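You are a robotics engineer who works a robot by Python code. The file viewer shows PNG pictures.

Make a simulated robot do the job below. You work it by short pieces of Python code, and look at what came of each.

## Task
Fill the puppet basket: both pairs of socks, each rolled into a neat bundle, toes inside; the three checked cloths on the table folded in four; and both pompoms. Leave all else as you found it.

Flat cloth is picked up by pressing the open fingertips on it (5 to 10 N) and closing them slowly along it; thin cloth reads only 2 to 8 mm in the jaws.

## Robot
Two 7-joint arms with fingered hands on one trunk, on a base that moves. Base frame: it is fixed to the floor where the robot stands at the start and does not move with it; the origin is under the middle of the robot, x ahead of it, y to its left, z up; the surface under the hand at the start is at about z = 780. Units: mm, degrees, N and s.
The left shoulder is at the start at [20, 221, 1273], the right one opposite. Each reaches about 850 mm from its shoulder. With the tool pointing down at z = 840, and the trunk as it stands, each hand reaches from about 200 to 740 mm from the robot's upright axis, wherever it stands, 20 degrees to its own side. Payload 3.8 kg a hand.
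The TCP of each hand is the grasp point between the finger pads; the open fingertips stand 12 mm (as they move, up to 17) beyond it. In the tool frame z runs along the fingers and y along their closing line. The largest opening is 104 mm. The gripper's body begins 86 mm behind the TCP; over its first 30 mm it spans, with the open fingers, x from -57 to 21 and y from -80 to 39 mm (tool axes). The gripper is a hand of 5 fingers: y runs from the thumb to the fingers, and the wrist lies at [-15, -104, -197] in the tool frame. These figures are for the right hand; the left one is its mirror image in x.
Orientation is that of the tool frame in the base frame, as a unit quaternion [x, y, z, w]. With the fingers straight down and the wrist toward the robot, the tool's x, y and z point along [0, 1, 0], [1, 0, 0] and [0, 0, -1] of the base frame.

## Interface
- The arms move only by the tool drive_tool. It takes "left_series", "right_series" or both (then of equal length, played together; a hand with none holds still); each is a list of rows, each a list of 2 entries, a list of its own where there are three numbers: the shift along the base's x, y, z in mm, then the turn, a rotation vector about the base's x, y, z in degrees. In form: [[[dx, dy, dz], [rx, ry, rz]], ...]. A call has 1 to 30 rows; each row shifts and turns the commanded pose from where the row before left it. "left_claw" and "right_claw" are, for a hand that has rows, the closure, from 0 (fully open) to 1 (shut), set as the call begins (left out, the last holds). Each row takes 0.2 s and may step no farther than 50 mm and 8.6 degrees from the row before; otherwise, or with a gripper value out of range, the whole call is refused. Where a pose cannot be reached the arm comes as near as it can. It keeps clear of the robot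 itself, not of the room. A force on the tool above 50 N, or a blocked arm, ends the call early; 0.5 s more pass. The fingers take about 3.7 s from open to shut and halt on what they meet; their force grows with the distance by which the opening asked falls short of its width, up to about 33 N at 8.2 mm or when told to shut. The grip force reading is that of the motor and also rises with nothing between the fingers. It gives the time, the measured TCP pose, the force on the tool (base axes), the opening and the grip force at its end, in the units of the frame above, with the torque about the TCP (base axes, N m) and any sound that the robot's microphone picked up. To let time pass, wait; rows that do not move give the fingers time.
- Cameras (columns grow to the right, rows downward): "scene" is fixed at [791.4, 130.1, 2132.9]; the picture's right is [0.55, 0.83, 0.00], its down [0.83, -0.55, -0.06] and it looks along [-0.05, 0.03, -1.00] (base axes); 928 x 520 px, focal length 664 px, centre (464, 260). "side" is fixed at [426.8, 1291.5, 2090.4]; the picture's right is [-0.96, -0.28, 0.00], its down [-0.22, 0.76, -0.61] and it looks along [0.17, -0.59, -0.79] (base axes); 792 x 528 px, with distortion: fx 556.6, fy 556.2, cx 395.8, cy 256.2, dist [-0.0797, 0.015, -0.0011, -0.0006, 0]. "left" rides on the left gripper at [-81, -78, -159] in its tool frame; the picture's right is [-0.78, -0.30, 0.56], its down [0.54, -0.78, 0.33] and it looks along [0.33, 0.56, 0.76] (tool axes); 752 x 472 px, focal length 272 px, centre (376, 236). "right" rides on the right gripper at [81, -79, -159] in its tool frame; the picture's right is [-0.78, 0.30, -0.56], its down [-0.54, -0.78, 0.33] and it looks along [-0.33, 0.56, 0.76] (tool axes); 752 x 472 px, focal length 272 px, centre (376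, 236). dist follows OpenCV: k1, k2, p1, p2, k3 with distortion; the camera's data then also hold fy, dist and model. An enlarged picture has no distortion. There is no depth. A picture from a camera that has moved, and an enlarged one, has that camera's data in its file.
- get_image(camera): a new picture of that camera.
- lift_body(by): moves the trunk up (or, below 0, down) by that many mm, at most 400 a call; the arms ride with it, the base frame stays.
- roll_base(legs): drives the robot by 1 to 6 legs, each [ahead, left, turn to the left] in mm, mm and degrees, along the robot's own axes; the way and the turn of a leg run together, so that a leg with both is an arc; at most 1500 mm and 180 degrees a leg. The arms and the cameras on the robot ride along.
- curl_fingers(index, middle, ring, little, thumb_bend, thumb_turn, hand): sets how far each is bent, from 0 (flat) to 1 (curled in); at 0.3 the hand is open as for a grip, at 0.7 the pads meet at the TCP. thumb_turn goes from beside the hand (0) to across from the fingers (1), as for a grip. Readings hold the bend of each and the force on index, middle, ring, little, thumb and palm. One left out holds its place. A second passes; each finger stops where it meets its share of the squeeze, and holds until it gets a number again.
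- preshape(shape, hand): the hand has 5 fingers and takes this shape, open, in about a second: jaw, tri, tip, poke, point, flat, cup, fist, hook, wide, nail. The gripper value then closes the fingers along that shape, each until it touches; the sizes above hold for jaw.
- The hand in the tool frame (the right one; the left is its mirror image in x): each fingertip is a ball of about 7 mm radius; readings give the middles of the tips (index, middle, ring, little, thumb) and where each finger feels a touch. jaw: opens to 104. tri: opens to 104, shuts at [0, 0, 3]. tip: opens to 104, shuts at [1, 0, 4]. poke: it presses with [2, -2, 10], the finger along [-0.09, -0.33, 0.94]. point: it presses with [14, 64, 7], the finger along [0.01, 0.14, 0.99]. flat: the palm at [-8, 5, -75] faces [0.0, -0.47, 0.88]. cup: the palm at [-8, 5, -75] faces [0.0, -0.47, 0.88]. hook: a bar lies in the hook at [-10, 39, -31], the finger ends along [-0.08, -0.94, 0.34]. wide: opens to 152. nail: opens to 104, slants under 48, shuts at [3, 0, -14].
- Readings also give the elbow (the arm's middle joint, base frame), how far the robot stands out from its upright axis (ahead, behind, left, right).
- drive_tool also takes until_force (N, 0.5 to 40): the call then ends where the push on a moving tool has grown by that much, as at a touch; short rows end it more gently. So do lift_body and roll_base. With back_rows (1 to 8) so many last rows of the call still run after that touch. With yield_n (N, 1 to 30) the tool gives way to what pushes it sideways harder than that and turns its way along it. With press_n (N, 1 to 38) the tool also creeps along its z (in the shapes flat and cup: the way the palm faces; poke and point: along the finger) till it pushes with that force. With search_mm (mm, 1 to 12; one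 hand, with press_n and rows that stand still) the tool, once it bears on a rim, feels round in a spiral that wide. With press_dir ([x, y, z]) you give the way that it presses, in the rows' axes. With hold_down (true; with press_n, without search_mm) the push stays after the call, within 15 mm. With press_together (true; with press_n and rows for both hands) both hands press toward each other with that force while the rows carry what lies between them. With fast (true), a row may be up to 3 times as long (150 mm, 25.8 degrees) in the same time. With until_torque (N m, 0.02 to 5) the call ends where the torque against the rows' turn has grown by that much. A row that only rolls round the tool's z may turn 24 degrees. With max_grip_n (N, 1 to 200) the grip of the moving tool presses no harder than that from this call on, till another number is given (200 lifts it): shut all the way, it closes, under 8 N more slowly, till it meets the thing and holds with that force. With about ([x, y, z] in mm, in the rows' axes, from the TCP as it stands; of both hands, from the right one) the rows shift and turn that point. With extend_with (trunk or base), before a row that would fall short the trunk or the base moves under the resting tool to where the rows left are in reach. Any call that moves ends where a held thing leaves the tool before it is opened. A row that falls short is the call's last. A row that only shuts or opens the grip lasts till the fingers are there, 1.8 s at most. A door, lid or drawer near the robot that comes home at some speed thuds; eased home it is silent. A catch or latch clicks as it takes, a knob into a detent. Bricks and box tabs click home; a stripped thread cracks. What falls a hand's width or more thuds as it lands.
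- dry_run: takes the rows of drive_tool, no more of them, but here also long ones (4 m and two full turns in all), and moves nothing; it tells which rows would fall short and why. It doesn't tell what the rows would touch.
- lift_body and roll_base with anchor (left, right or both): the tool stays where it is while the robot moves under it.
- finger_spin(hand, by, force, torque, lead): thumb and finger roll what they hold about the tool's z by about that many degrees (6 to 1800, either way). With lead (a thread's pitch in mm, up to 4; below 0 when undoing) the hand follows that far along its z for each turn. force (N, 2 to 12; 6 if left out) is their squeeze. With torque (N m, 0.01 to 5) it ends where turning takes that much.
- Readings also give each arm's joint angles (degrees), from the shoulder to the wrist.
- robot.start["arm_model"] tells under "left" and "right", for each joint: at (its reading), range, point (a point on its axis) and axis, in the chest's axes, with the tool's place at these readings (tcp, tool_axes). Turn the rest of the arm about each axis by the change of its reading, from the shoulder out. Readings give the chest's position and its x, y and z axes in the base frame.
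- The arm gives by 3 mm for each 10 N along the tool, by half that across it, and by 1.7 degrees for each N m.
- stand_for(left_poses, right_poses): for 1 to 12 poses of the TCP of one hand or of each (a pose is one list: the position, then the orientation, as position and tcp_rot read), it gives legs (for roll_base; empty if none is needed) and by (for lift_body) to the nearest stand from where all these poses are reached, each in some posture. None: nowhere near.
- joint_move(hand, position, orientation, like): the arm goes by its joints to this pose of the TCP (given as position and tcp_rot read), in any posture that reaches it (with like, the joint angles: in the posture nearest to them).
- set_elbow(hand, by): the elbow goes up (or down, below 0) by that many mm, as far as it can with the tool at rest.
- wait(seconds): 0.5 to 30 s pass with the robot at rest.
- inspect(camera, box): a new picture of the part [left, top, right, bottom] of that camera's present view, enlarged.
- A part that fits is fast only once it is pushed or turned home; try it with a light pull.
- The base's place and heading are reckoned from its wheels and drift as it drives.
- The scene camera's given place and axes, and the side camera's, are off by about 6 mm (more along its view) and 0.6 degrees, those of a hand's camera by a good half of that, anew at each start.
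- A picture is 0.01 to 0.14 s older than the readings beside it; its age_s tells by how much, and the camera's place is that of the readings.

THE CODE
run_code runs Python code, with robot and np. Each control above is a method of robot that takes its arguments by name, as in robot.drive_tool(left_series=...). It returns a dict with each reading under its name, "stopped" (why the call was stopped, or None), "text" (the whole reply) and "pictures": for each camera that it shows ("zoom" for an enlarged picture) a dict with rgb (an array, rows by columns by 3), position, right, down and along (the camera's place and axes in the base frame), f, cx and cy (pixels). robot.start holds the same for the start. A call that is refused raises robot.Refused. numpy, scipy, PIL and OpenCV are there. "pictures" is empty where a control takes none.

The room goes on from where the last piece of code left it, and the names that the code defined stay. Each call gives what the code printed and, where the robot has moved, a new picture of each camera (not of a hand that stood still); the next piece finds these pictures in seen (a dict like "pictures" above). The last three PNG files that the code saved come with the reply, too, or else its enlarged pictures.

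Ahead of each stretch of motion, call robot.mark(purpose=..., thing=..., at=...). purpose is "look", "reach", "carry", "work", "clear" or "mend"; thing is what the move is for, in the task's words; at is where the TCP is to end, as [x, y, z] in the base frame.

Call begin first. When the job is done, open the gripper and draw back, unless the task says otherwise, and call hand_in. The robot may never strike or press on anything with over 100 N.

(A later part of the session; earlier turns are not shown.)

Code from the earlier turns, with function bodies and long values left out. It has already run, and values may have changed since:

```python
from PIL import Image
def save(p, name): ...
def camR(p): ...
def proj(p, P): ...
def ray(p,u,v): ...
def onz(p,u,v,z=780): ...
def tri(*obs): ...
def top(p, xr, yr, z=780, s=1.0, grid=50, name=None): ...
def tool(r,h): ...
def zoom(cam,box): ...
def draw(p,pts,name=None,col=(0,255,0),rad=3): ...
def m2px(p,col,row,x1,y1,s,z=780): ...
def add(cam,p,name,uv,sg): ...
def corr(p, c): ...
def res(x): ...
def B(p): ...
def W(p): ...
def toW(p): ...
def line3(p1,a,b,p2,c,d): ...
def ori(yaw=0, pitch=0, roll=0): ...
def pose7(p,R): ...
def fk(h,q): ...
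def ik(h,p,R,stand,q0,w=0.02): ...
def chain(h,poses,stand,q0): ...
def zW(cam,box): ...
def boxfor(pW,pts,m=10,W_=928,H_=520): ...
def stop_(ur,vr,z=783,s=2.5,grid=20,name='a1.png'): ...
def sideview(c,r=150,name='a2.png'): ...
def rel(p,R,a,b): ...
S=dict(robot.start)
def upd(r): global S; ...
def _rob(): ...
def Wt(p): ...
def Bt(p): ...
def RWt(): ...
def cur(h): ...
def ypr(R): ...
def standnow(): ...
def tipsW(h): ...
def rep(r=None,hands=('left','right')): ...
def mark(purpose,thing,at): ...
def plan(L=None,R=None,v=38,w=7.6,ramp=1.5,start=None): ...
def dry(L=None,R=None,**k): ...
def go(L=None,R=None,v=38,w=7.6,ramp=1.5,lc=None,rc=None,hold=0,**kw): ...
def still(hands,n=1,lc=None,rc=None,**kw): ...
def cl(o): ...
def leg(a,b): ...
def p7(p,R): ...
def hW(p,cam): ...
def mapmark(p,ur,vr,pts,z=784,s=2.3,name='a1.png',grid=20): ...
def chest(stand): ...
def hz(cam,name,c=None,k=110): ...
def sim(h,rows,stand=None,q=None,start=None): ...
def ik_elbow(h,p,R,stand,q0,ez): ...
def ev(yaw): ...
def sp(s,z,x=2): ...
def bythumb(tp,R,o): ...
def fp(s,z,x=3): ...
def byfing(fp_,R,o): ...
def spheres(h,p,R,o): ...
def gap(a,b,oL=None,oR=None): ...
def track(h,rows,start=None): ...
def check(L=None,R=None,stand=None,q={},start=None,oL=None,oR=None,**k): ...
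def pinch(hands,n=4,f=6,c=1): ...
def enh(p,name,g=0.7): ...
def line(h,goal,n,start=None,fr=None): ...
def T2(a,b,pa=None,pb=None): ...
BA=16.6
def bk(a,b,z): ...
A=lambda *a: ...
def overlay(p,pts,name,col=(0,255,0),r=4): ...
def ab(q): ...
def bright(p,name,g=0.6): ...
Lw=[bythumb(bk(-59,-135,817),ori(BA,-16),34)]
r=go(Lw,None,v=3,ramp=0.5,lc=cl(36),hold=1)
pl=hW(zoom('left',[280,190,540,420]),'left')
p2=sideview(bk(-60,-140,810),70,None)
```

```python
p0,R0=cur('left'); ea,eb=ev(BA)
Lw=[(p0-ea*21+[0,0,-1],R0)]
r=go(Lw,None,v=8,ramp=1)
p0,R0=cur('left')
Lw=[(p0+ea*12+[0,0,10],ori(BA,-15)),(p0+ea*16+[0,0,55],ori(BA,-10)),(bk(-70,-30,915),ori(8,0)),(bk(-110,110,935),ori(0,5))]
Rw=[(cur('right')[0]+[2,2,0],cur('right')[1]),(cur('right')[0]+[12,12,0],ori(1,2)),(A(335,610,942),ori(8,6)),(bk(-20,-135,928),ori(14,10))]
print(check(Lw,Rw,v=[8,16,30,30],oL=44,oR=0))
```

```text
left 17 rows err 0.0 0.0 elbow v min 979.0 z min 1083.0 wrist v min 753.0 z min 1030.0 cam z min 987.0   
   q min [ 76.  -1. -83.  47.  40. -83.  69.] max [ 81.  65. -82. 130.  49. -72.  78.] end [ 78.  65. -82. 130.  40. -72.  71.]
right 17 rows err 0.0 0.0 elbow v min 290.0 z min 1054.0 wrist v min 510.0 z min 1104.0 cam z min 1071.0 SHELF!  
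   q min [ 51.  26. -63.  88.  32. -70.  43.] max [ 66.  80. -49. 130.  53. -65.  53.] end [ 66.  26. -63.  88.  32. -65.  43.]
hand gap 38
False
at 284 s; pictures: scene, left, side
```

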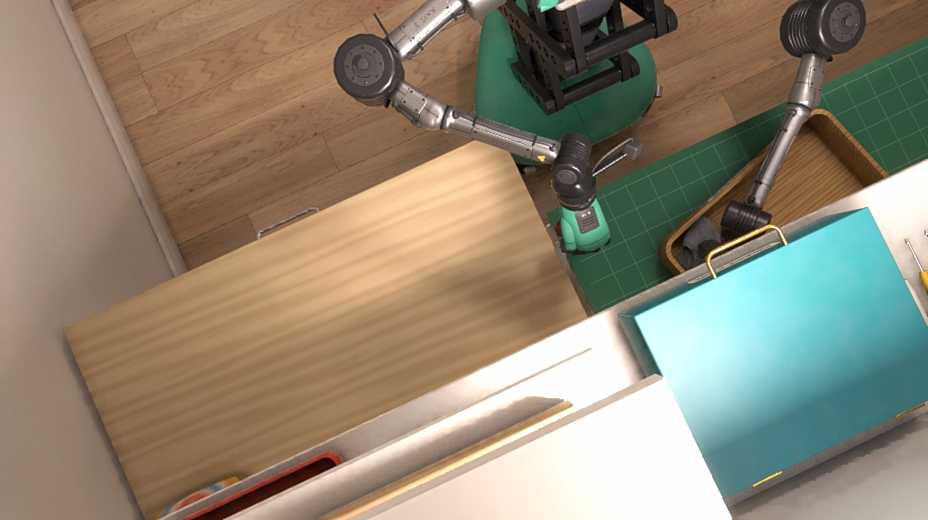

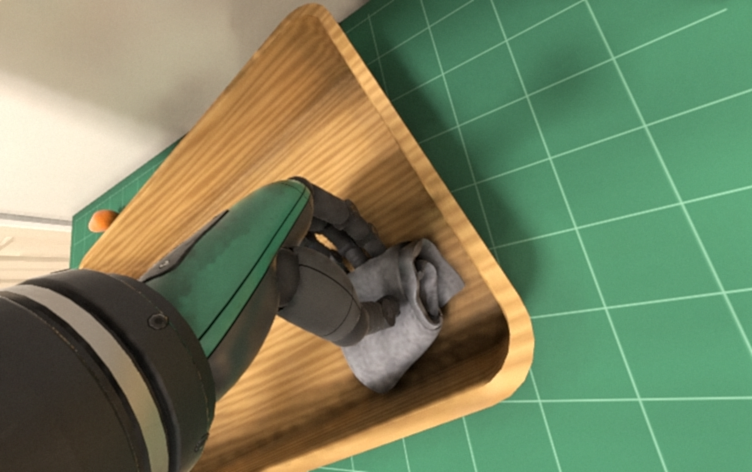

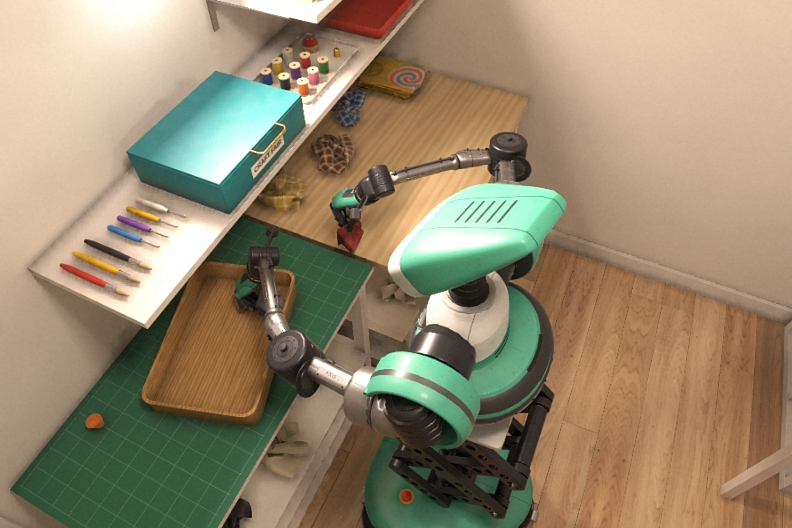

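```python
Rw=[(cur('right')[0]+[2,2,0],cur('right')[1]),(cur('right')[0]+[12,12,0],ori(1,3)),(A(335,610,944),ori(8,10)),(bk(-20,-133,932),ori(14,15))]
print(check(Lw,Rw,v=[8,16,30,30],oL=44,oR=0))
r=go(Lw,Rw,v=[8,16,30,30],lc=cl(46)); rep(r)
pl=hW(zoom('left',[300,0,752,290]),'left'); bright(pl,'a1.png',0.75)
p2=sideview(bk(-30,-130,850),130,None); bright(p2,'a2.png',0.75)
pr=hW(zoom('right',[150,120,520,400]),'right'); bright(pr,'a3.png',0.75)
```

```text
left 17 rows err 0.0 0.0 elbow v min 979.0 z min 1083.0 wrist v min 753.0 z min 1030.0 cam z min 987.0   
   q min [ 76.  -1. -83.  47.  40. -83.  69.] max [ 81.  65. -82. 130.  49. -72.  78.] end [ 78.  65. -82. 130.  40. -72.  71.]
right 17 rows err 0.0 0.0 elbow v min 290.0 z min 1046.0 wrist v min 510.0 z min 1095.0 cam z min 1065.0   
   q min [ 50.  27. -62.  92.  26. -68.  47.] max [ 64.  80. -49. 130.  53. -62.  54.] end [ 64.  27. -62.  92.  26. -62.  47.]
hand gap 40
True
  > left joints allow a turn about the tool's z of: [230.0, -100.0]
  > right joints allow a turn about the tool's z of: [110.0, -110.0]
  > stops so far: 1
left [285.2 971.9 934.7] ypr [ 0.2  5.1 -0.3] open 44.8 grip 0.0 F [ 0.1 -0.3  0. ] ff [0.0, 0.0, 0.1, 0.1, 0.1, 0.0] elbow [  -4. 1270. 1141.] q [ 80.  65. -84. 129.  40. -71.  72.]
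right [441.4 765.1 932.3] ypr [14.  14.9  0. ] open 0.0 grip 32.7 F [ 0.1  0.4 -0.3] ff [0.1, 0.0, 0.1, 0.0, 0.1, 0.0] elbow [  86.  467. 1043.] q [ 63.  27. -61.  92.  26. -62.  45.]
t 288.0 stand [-1.9110e+02  7.9510e+02 -1.0000e-01  1.1834e+03]
at 289 s; pictures: scene, right, left, side, a1.png, a2.png, a3.png
```

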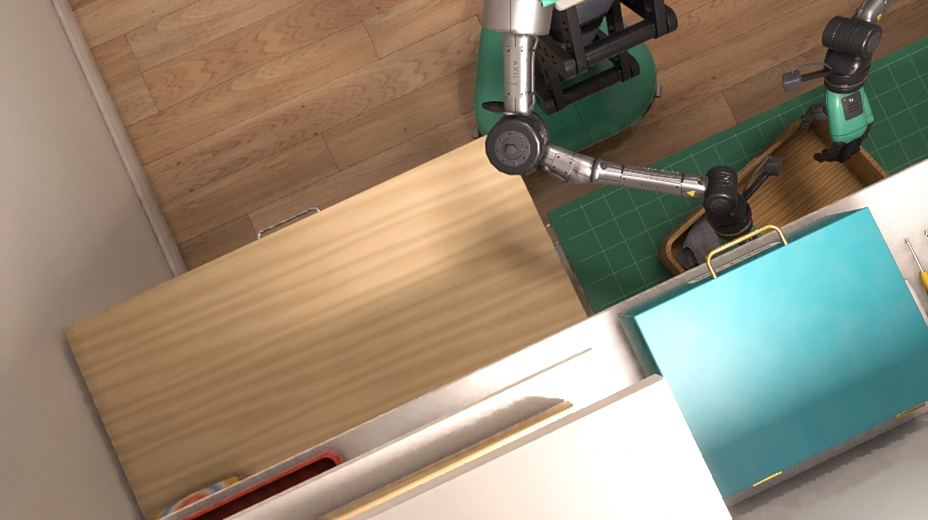

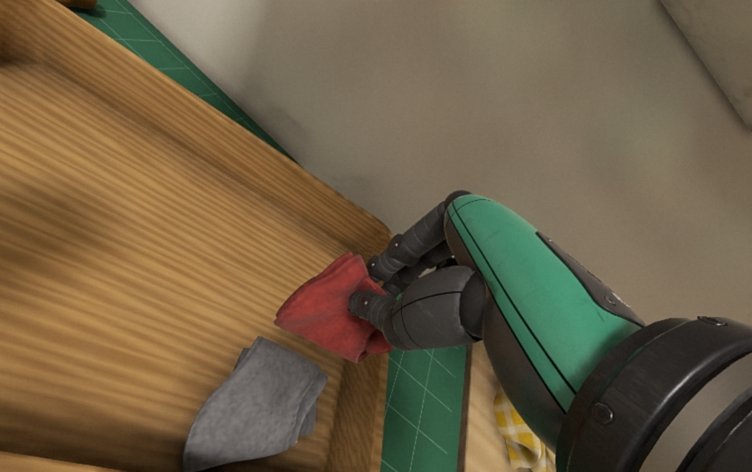

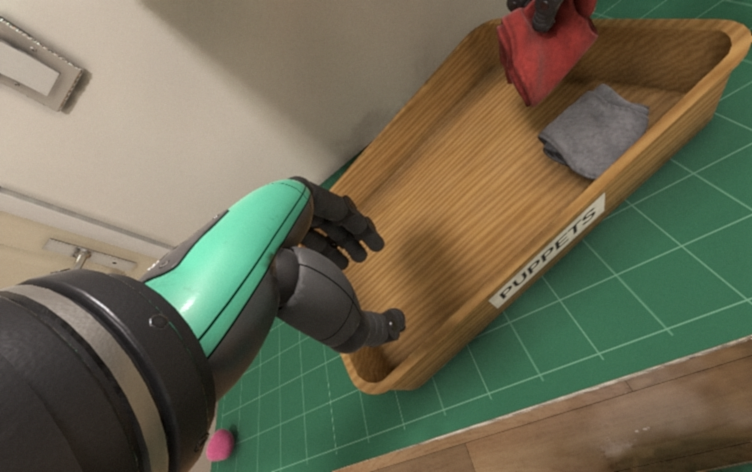

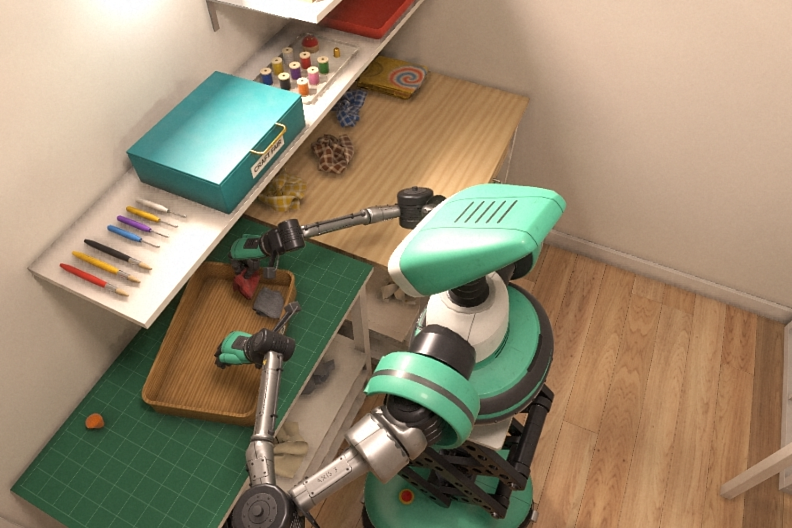

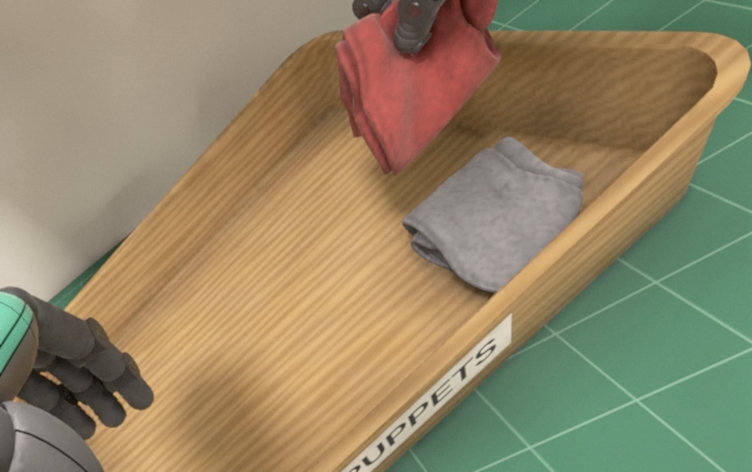

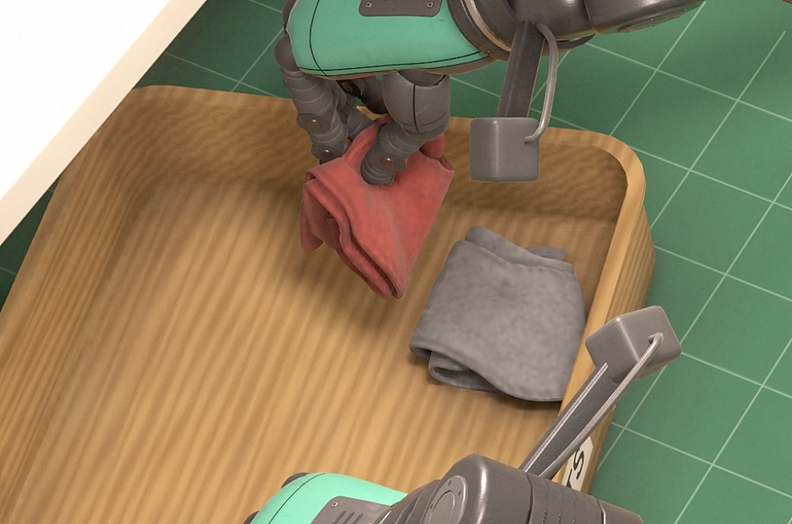

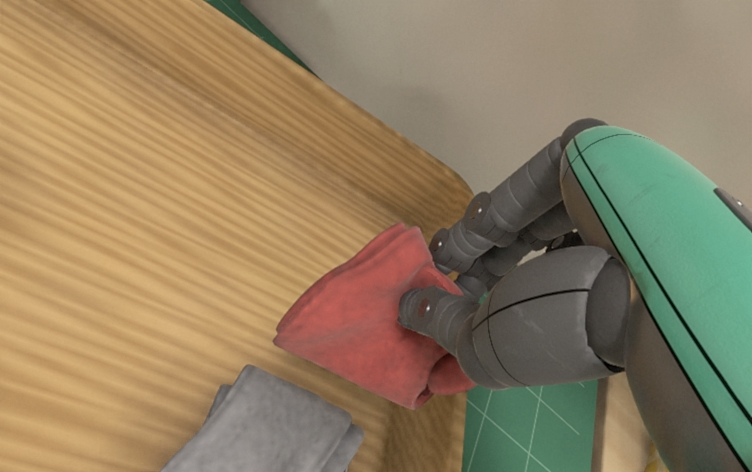

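```python
def tab(*obs):
    X,er=tri(*obs); return ab(X),er
print('body corner',tab((p2,395,297),(pr,275,340),(pl,395,172)))
print('body right corner',tab((p2,452,172),(pr,415,408),(pl,500,60)))
print('cuff',tab((p2,306,253),(pl,355,135)))
print('rear corner',tab((p2,303,182),(pr,405,225),(pl,342,40)))
print('grey rear',tab((p2,412,345),(pr,247,366),(pl,405,222)),tab((p2,475,230),(pr,362,430),(pl,508,138)))
print('tcp',ab(cur('right')[0]))
for st in [standnow(),(-191,795,0,1120)]:
    print([(a,pt,round(ik('right',bk(a,-128,808),ori(BA,pt),st,S['right_joint angles'])[1]),int(ik('right',bk(a,-128,808),ori(BA,pt),st,S['right_joint angles'])[0][3])) for a in (30,50) for pt in (-20,-10,0)])
```

```text
body corner (array([-39., -98., 863.]), [3.9, 1.9, 2.4])
body right corner (array([ -45., -171.,  870.]), [1.6, 1.1, 0.7])
cuff (array([  20., -127.,  850.]), [2.5, 2.5])
rear corner (array([  -2., -115.,  929.]), [2.6, 2.1, 1.2])
grey rear (array([ -36., -101.,  815.]), [4.2, 1.3, 3.5]) (array([ -43., -178.,  808.]), [2.3, 2.7, 1.4])
tcp [ -19. -133.  932.]
[(30, -20, 14, 11), (30, -10, 0, 20), (30, 0, 0, 48), (50, -20, 23, 10), (50, -10, 8, 11), (50, 0, 0, 34)]
[(30, -20, 2, 11), (30, -10, 0, 47), (30, 0, 0, 63), (50, -20, 10, 11), (50, -10, 0, 33), (50, 0, 0, 54)]
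at 289 s; pictures: none, as the robot has not moved
```

```python
Rw=[(bk(-10,-66,908),ori(-22,2)),(bk(-5,-64,868),ori(-25,-8)),(bk(22,-88,853),ori(-22,-8)),(bk(42,-110,828),ori(-6,-4)),(bk(52,-122,813),ori(9,-1))]
Lw=line('left',(A(215,1000,945),ori(0,10)),5,fr=[0.6,0.85,0.95,0.99,1])
print(check(Lw,Rw,v=[22,16,12,12,10],oL=44,oR=0))
dry(Lw,Rw,v=[22,16,12,12,10])
```

```text
left 18 rows err 15.2 4.7 elbow v min 1272.0 z min 1142.0 wrist v min 989.0 z min 1122.0 cam z min 1087.0   
   q min [  78.   66. -145.  131.   34.  -71.   72.] max [138.  77. -84. 142.  42. -59.  86.] end [ 138.   71. -145.  142.   42.  -59.   85.]
right 18 rows err 0.0 0.0 elbow v min 475.0 z min 1041.0 wrist v min 726.0 z min 1012.0 cam z min 973.0 SHELF!  
   q min [ 63. -10. -63.  32.  15. -90.  28.] max [ 73.  25. -56.  91.  31. -51.  73.] end [ 70.  -4. -56.  32.  31. -51.  28.]
hand gap 68
False
dry 18 rows: left hand would fall short: row 9, 11, 14 (row 9: joint 4 at its end (1 is at the shoulder); short by 5.0 mm and 0.0 degrees; the last pose is in reach with the trunk moved by 50.0 mm; with extend_with the robot looks for a place from which the rows are in reach)
left fingertips at the last pose, as now bent (base frame): [[873.0, 848.0, 947.0], [875.0, 865.0, 947.0], [878.0, 881.0, 951.0], [880.0, 896.0, 964.0], [814.0, 863.0, 937.0]]
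right fingertips at the last pose, as now bent (base frame): [[1110.0, 620.0, 807.0], [1104.0, 602.0, 808.0], [1102.0, 585.0, 813.0], [1104.0, 570.0, 825.0], [1
at 290 s; pictures: scene, side
```

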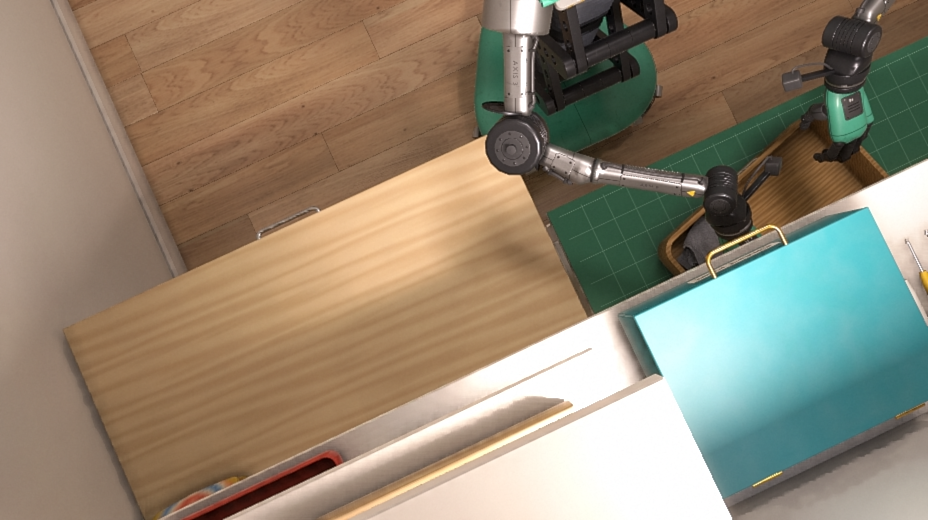

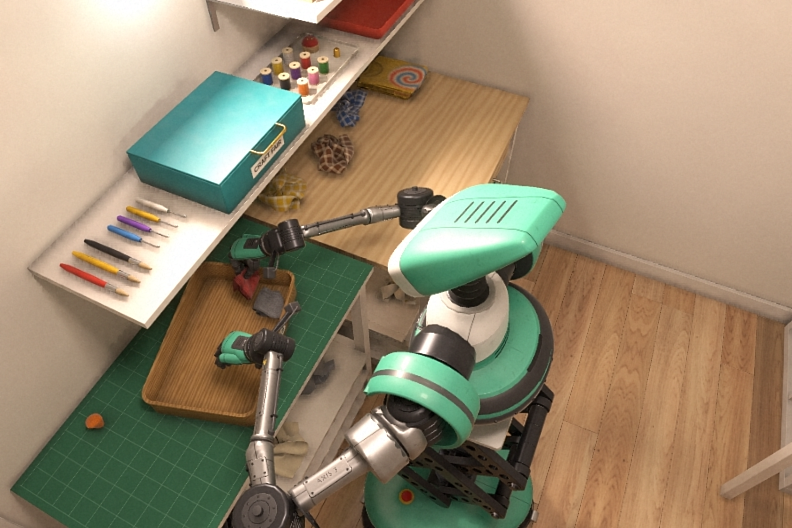

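```python
Rw=[(bk(-10,-68,903),ori(-20,7)),(bk(-5,-64,868),ori(-25,-8)),(bk(22,-88,853),ori(-22,-8)),(bk(42,-110,828),ori(-6,-4)),(bk(52,-122,813),ori(9,-1))]
Lw=line('left',(A(290,1045,932),ori(0,14)),5,fr=[0.7,0.9,0.97,0.99,1])
ok=check(Lw,Rw,v=[22,16,12,12,10],oL=44,oR=0); print(ok)
if ok:
    mark('carry','red socks',Rw[-1][0])
    r=go(Lw,Rw,v=[22,16,12,12,10]); rep(r); print([ab(t) for t in tipsW('right')])
    pl=hW(zoom('left',[400,30,640,180]),'left'); bright(pl,'a1.png',0.75)
    p2=sideview(bk(30,-120,810),90,None); bright(p2,'a2.png',0.75)
    pr=hW(zoom('right',[200,170,520,420]),'right'); bright(pr,'a3.png',0.75)
```

```text
left 17 rows err 0.0 0.0 elbow v min 1272.0 z min 1142.0 wrist v min 992.0 z min 1098.0 cam z min 1067.0   
   q min [ 76.  67. -86. 130.  29. -70.  71.] max [ 80.  81. -84. 133.  39. -56.  72.] end [ 76.  81. -86. 133.  29. -56.  72.]
right 17 rows err 0.0 0.0 elbow v min 475.0 z min 1039.0 wrist v min 727.0 z min 1012.0 cam z min 973.0   
   q min [ 63. -11. -64.  32.  10. -89.  27.] max [ 73.  25. -55.  91.  30. -51.  73.] end [ 69.  -5. -55.  32.  30. -51.  27.]
hand gap 65
True
  > left joints allow a turn about the tool's z of: [220.0, -110.0]
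  > right joints allow a turn about the tool's z of: [20.0, -20.0]
  > stops so far: 1
left [ 289.9 1045.   932.4] ypr [ 0.2 14.1 -0. ] open 44.8 grip 0.1 F [-0.2 -0.6 -0.2] ff [0.0, 0.0, 0.0, 0.1, 0.0, 0.0] elbow [ -75. 1301. 1155.] q [ 75.  80. -84. 133.  28. -56.  72.]
right [506.7 796.7 815.1] ypr [ 9.5 -0.6  0.1] open 0.0 grip 33.0 F [-1.1  1.3  4.8] ff [0.0, 0.0, 0.0, 0.0, 0.0, 0.0] elbow [ 126.  612. 1089.] q [ 77.  -2. -82.  31.  54. -46.  34.]
t 293.7 stand [-1.911e+02  7.952e+02 -1.000e-01  1.184e+03]
[array([  61., -115.,  808.]), array([  52., -132.,  810.]), array([  49., -149.,  815.]), array([  49., -164.,  827.]), array([  43., -111.,  812.])]
at 294 s; pictures: scene, right, left, side, a1.png, a2.png, a3.png
```

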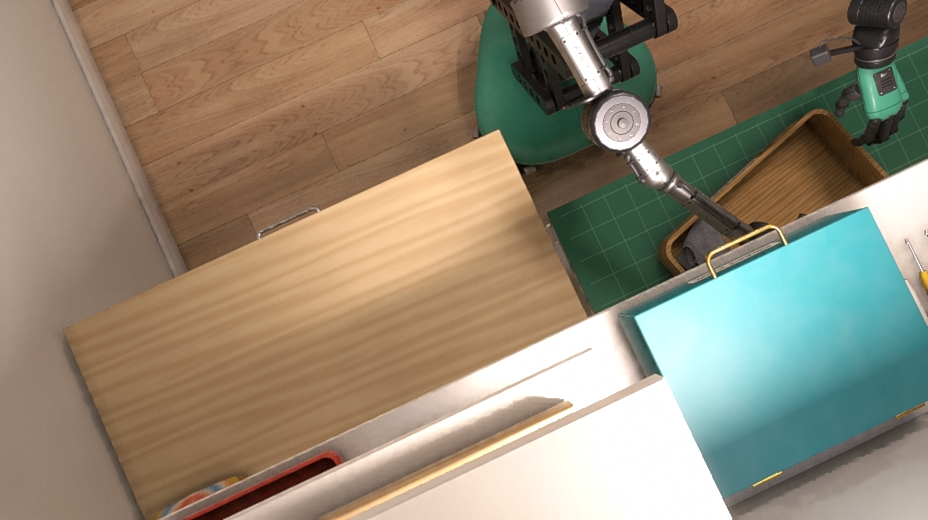

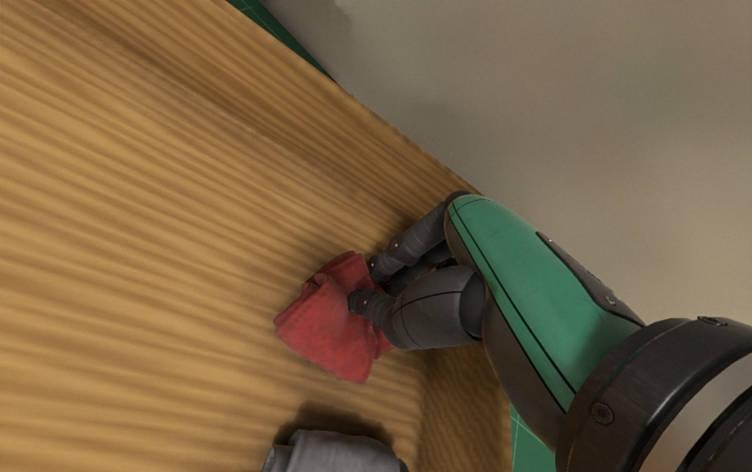

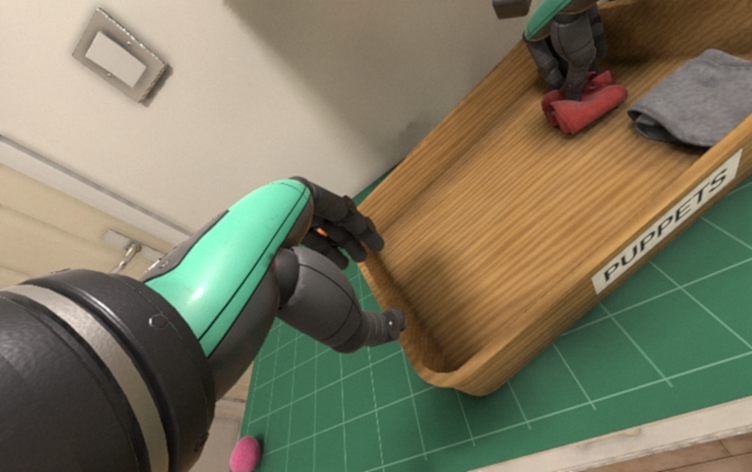

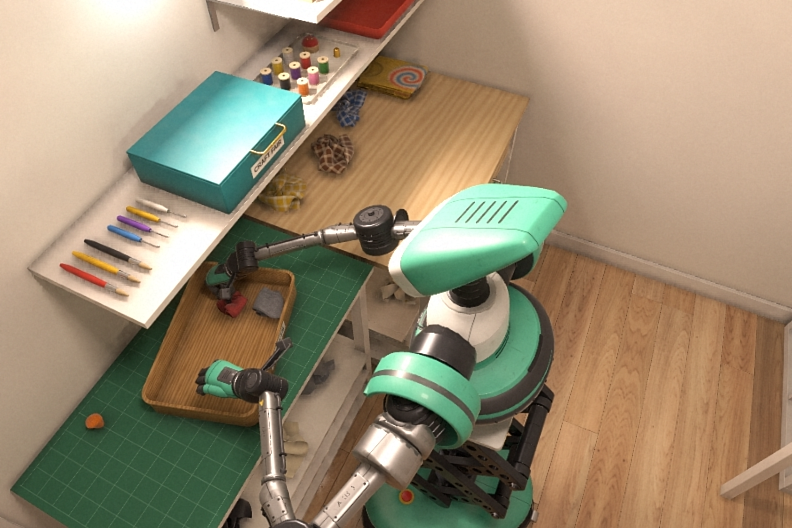

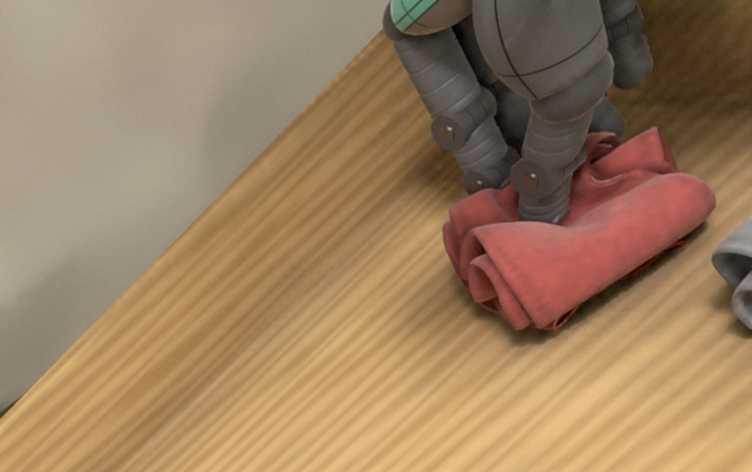

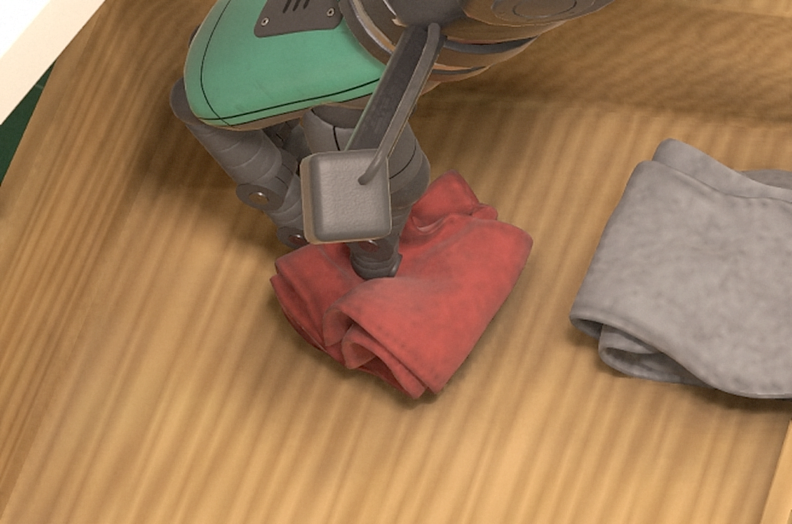

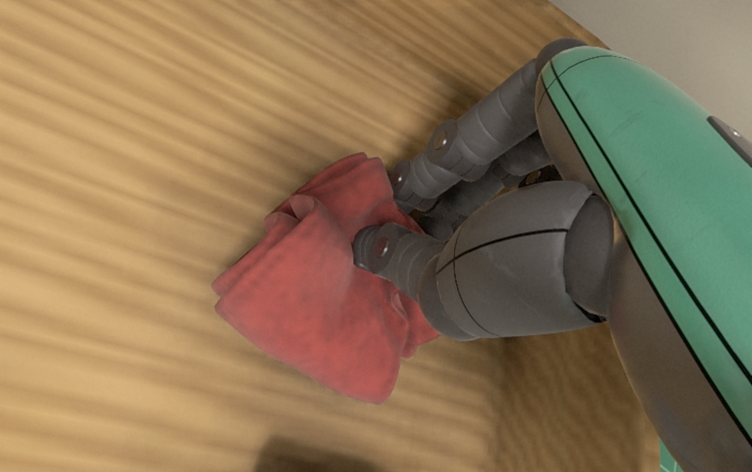

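```python
mark('clear','red socks',(330,690,930))
r=go(None,[(bk(46,-133,817),ori(14,-4))],v=8,ramp=1)
r=go(None,[(bk(56,-133,823),ori(14,-7))],v=2.5,ramp=0.5,rc=cl(44),hold=2); rep(r,['right']); print([ab(t) for t in tipsW('right')])
p2=sideview(bk(30,-120,810),90,None); bright(p2,'a2.png',0.75)
pl=hW(zoom('left',[400,30,700,200]),'left'); bright(pl,'a1.png',0.75)
```

```text
> right joints allow a turn about the tool's z of: [10.0, 0.0]
  > stops so far: 1
right [504.4 783.4 817.8] ypr [13.6 -6.3 -0.3] open 44.5 grip 0.1 F [-0.2 -0.   0.3] ff [0.1, 0.1, 0.0, 0.1, 0.0, 0.0] elbow [ 124.  649. 1104.] q [ 80.  -9. -78.  15.  64. -48.  14.]
t 297.0 stand [-1.9110e+02  7.9520e+02 -1.0000e-01  1.1836e+03]
[array([  75., -129.,  810.]), array([  74., -146.,  811.]), array([  74., -161.,  816.]), array([  77., -178.,  826.]), array([  16., -132.,  818.])]
at 297 s; pictures: scene, right, side, a2.png, a1.png
```

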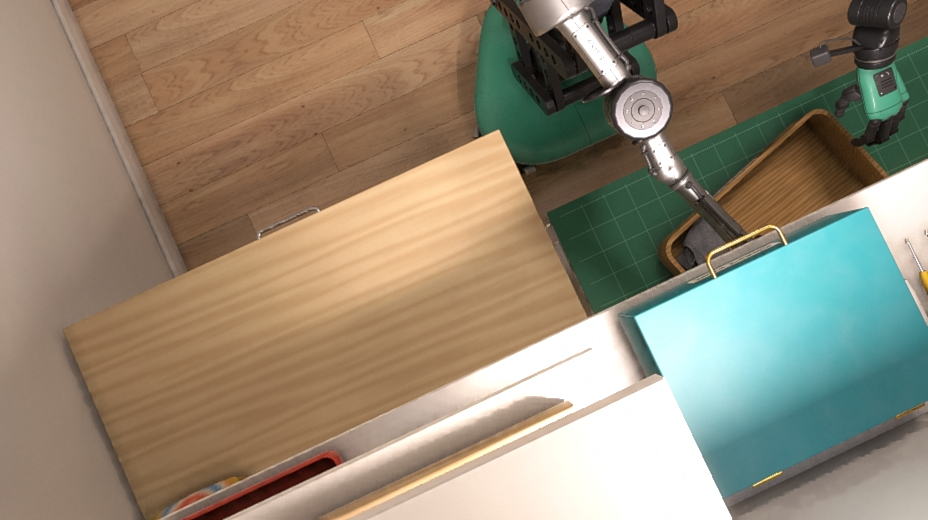

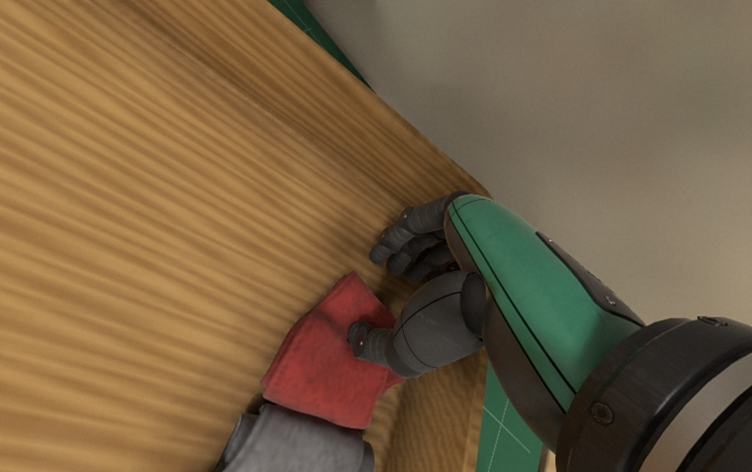

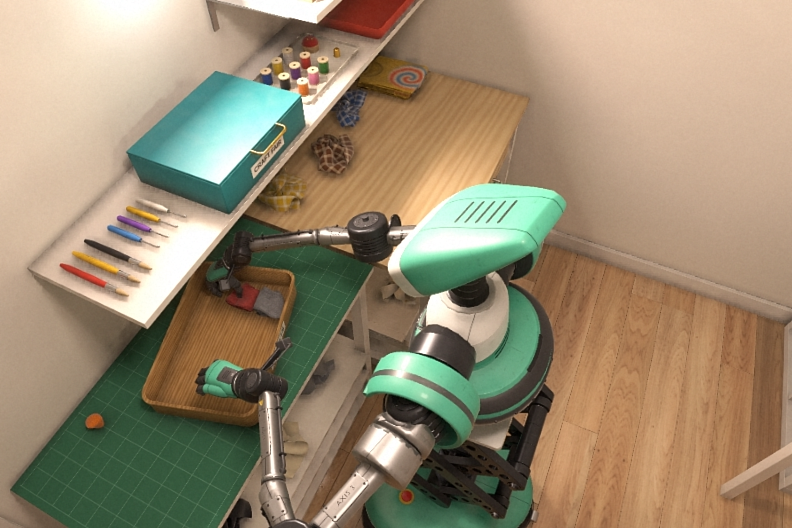

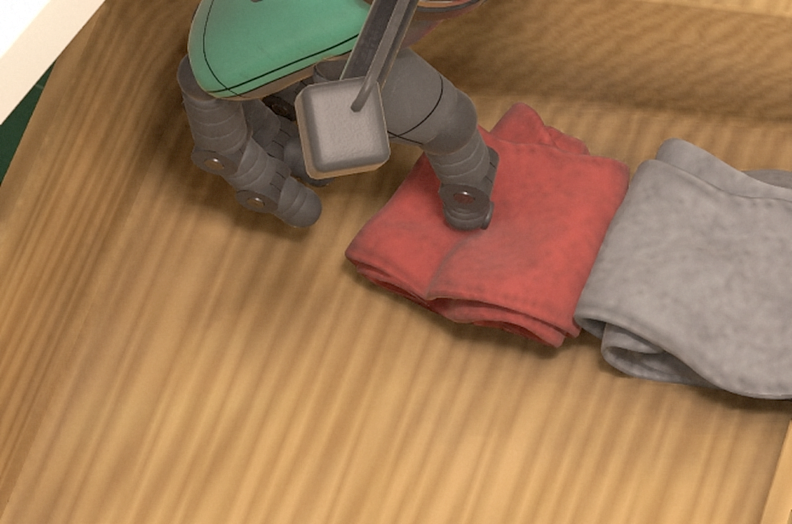

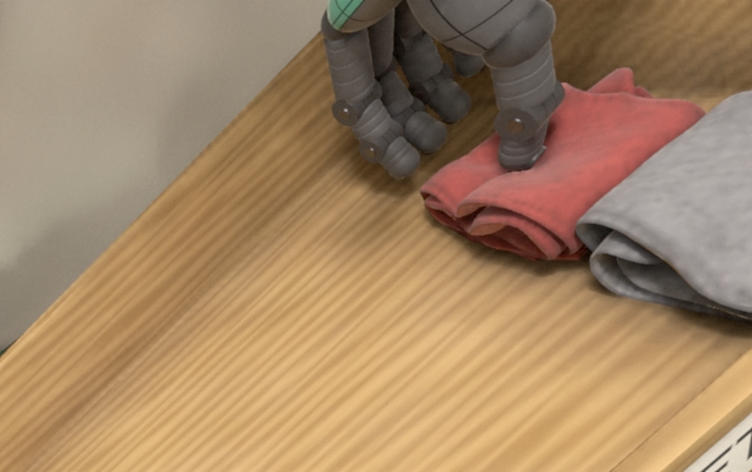

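```python
py=sideview((590,350,800),105,None); bright(py,'a1.png',0.7)
pbn=sideview((540,105,800),105,None); bright(pbn,'a2.png',0.7)
pbl=sideview((600,-140,800),105,None); bright(pbl,'a3.png',0.7)
```

```text
at 298 s; pictures: a1.png, a2.png, a3.png
```

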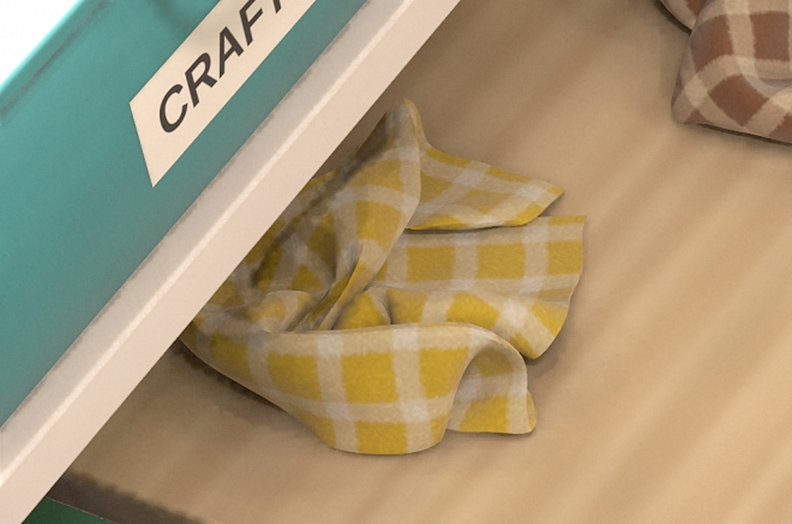

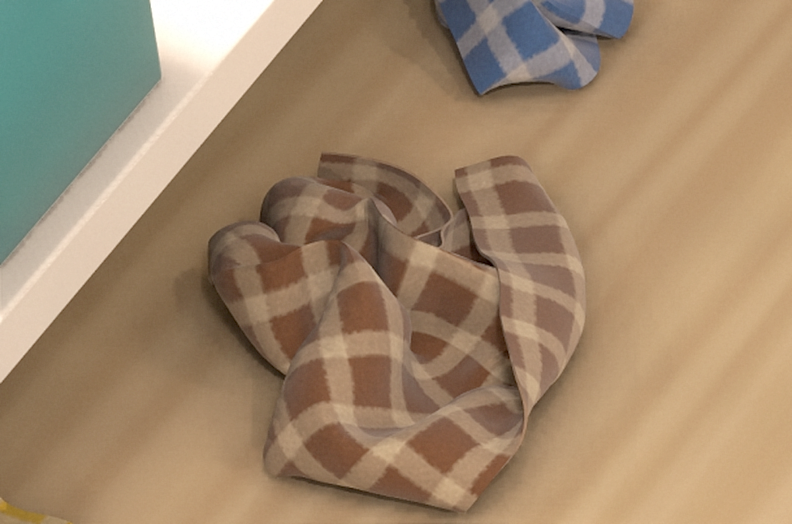

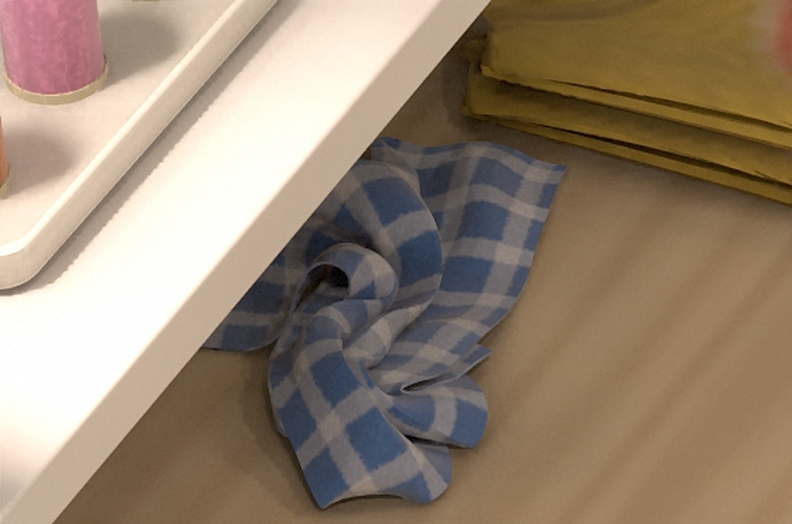

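```python
print('yellow',[onz(py,*q,783).round() for q in [(585,217),(563,192),(535,430),(560,335),(410,230),(403,100)]])
print('brown',[onz(pbn,*q,783).round() for q in [(322,153),(456,171),(525,158),(470,512),(265,470)]])
print('blue',[onz(pbl,*q,783).round() for q in [(567,168),(322,508),(490,350),(440,500)]])
top(py,(440,700),(220,480),783,3,20,'a1.png')
top(pbn,(420,680),(-30,230),783,3,20,'a2.png')
top(pbl,(470,730),(-280,-20),783,3,20,'a3.png')
```

```text
yellow [array([548., 281., 783.]), array([564., 272., 783.]), array([507., 392., 783.]), array([524., 343., 783.]), array([609., 317., 783.]), array([652., 252., 783.])]
brown [array([614.,  42., 783.]), array([559.,  29., 783.]), array([538.,  10., 783.]), array([462., 202., 783.]), array([544., 214., 783.])]
blue [array([ 582., -248.,  783.]), array([573., -18., 783.]), array([ 557., -130.,  783.]), array([534., -41., 783.])]
at 298 s; pictures: a1.png, a2.png, a3.png
```

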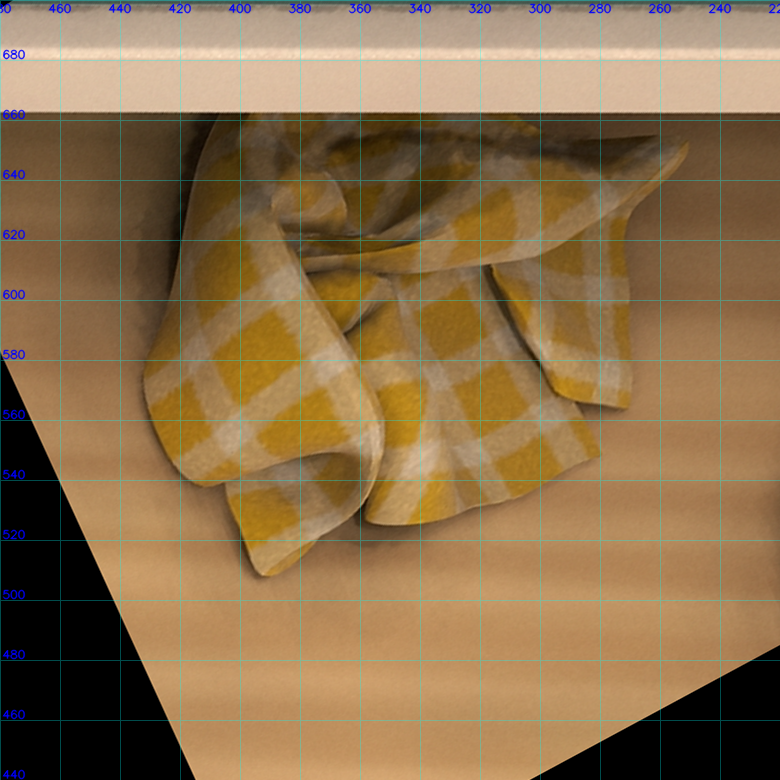

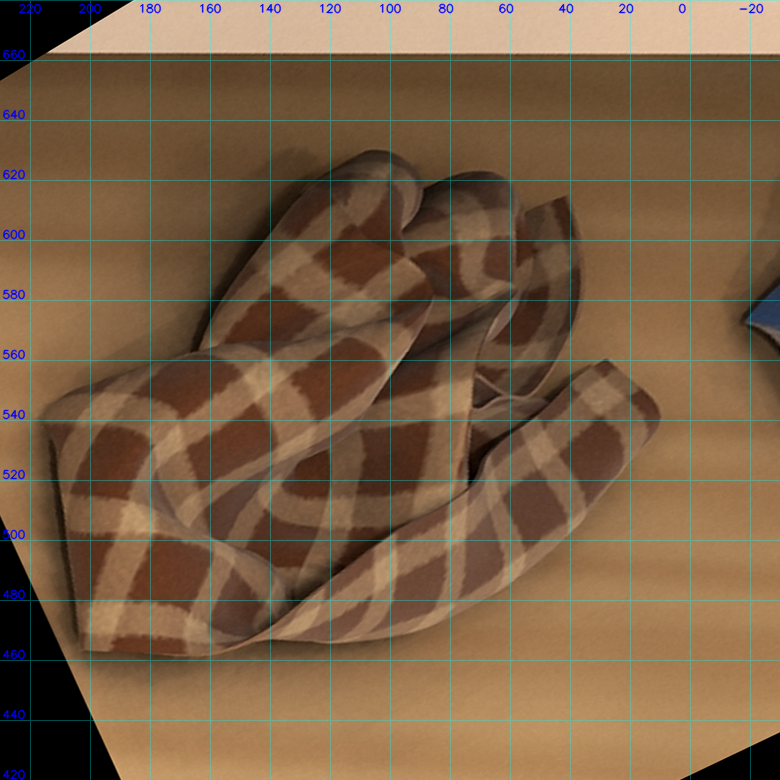

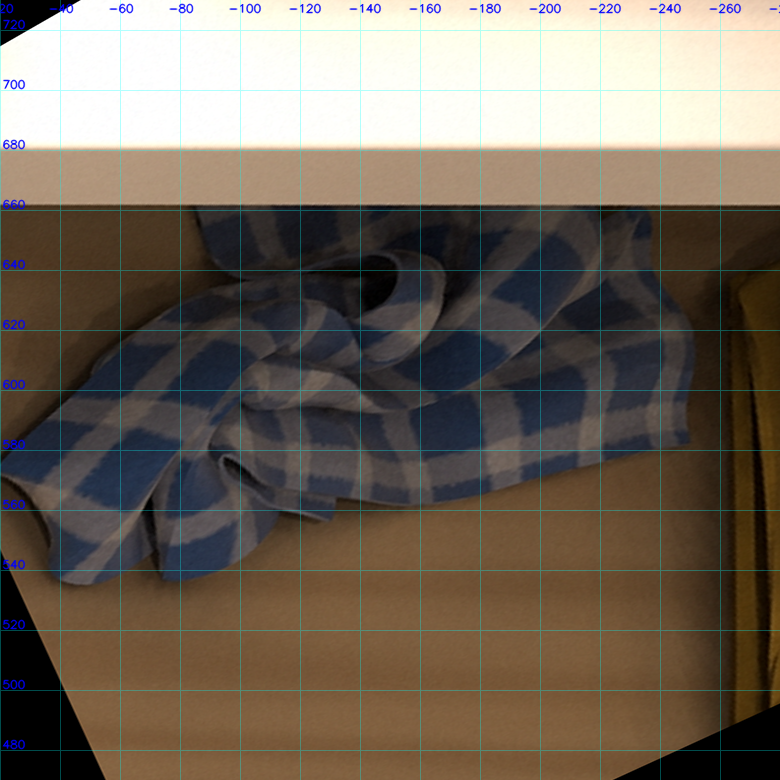

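```python
o=26
p0,R0=cur('right')
Rw=[(p0+[-2,2,35],ori(12,2)),(A(490,740,905),ori(5,16)),(A(490,540,945),ori(-10,30)),(A(525,325,975),ori(-15,35))]
print(check(None,Rw,v=[14,26,40,40],oR=44))
st=standnow(); st2=(st[0],st[1],st[2],st[3]-140)
for h,tg in [('right',bythumb((555.5,302,791),ori(-15,35),o)),('right',bythumb((330,330,791),ori(10,2),o)),('left',cur('left'))]:
    q,ep,er,pts=ik(h,*tg,st2,S[h+'_joint angles']); print(h,round(ep,1),q.round(),pts[[3,5]].round() if len(pts)>5 else pts.round())
```

```text
right 18 rows err 0.0 0.0 elbow v min 328.0 z min 1096.0 wrist v min 362.0 z min 1027.0 cam z min 987.0   
   q min [ 73.  -3. -83.  26.  10. -56.  21.] max [ 79.  62. -77.  95.  61. -27.  79.] end [ 76.  62. -78.  74.  16. -27.  73.]
hand gap 172
True
right 0.0 [ 59.  51. -38.  64.  23. -24.  40.] [[ 46. 358. 915.]
 [374. 335. 907.]]
right 0.0 [ 81.  90. -76.  98.  90. -44.  -2.] [[ -83.  282. 1031.]
 [ 243.  299.  988.]]
left 0.0 [ 93.  87. -67. 141.  58. -70.  59.] [[ -69. 1307. 1040.]
 [ 141. 1059. 1098.]]
at 298 s; pictures: none, as the robot has not moved
```

```python
Lw=line('left',(A(335,1055,918),ori(0,8)),4,fr=[0.1,0.4,0.75,1])
mark('reach','yellow checked cloth',bythumb((555.5,302,791),ori(-15,35),o)[0])
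r=go(Lw,Rw,v=[14,26,40,40],rc=cl(o)); 
r=upd(robot.lift_body(by=-140,anchor='left')); rep(r)
pr=hW(zoom('right',[180,130,520,400]),'right'); bright(pr,'a1.png',0.7)
top(pr,(440,700),(220,480),783,3,20,'a2.png')
p2=sideview(bk(-20,-130,810),110,None); bright(p2,'a3.png',0.75)
print(tipsW('right').round(1))
```

```text
> stops so far: 1
left [ 334.4 1055.2  919.6] ypr [-0.   7.7  0.2] open 44.8 grip 0.0 F [ 0.1 -0.4  0.1] ff [0.1, 0.0, 0.0, 0.0, 0.1, 0.0] elbow [ -18. 1301. 1024.] q [100.  80. -67. 130.  65. -74.  52.]
right [524.7 325.1 835.8] ypr [-14.8  35.4  -0.2] open 27.0 grip 0.1 F [ 0.  -0.1 -0.2] ff [0.1, 0.0, 0.1, 0.1, 0.0, 0.0] elbow [  2. 320. 919.] q [ 51.  64. -31.  89.  19. -35.  52.]
t 304.6 stand [-1.9110e+02  7.9520e+02 -1.0000e-01  1.0333e+03]
[[544.1 326.1 843.8]
 [539.4 310.1 844.5]
 [533.4 294.7 847.3]
 [524.4 280.6 858.4]
 [510.4 329.5 821.7]]
at 305 s; pictures: scene, right, left, side, a1.png, a2.png, a3.png
```

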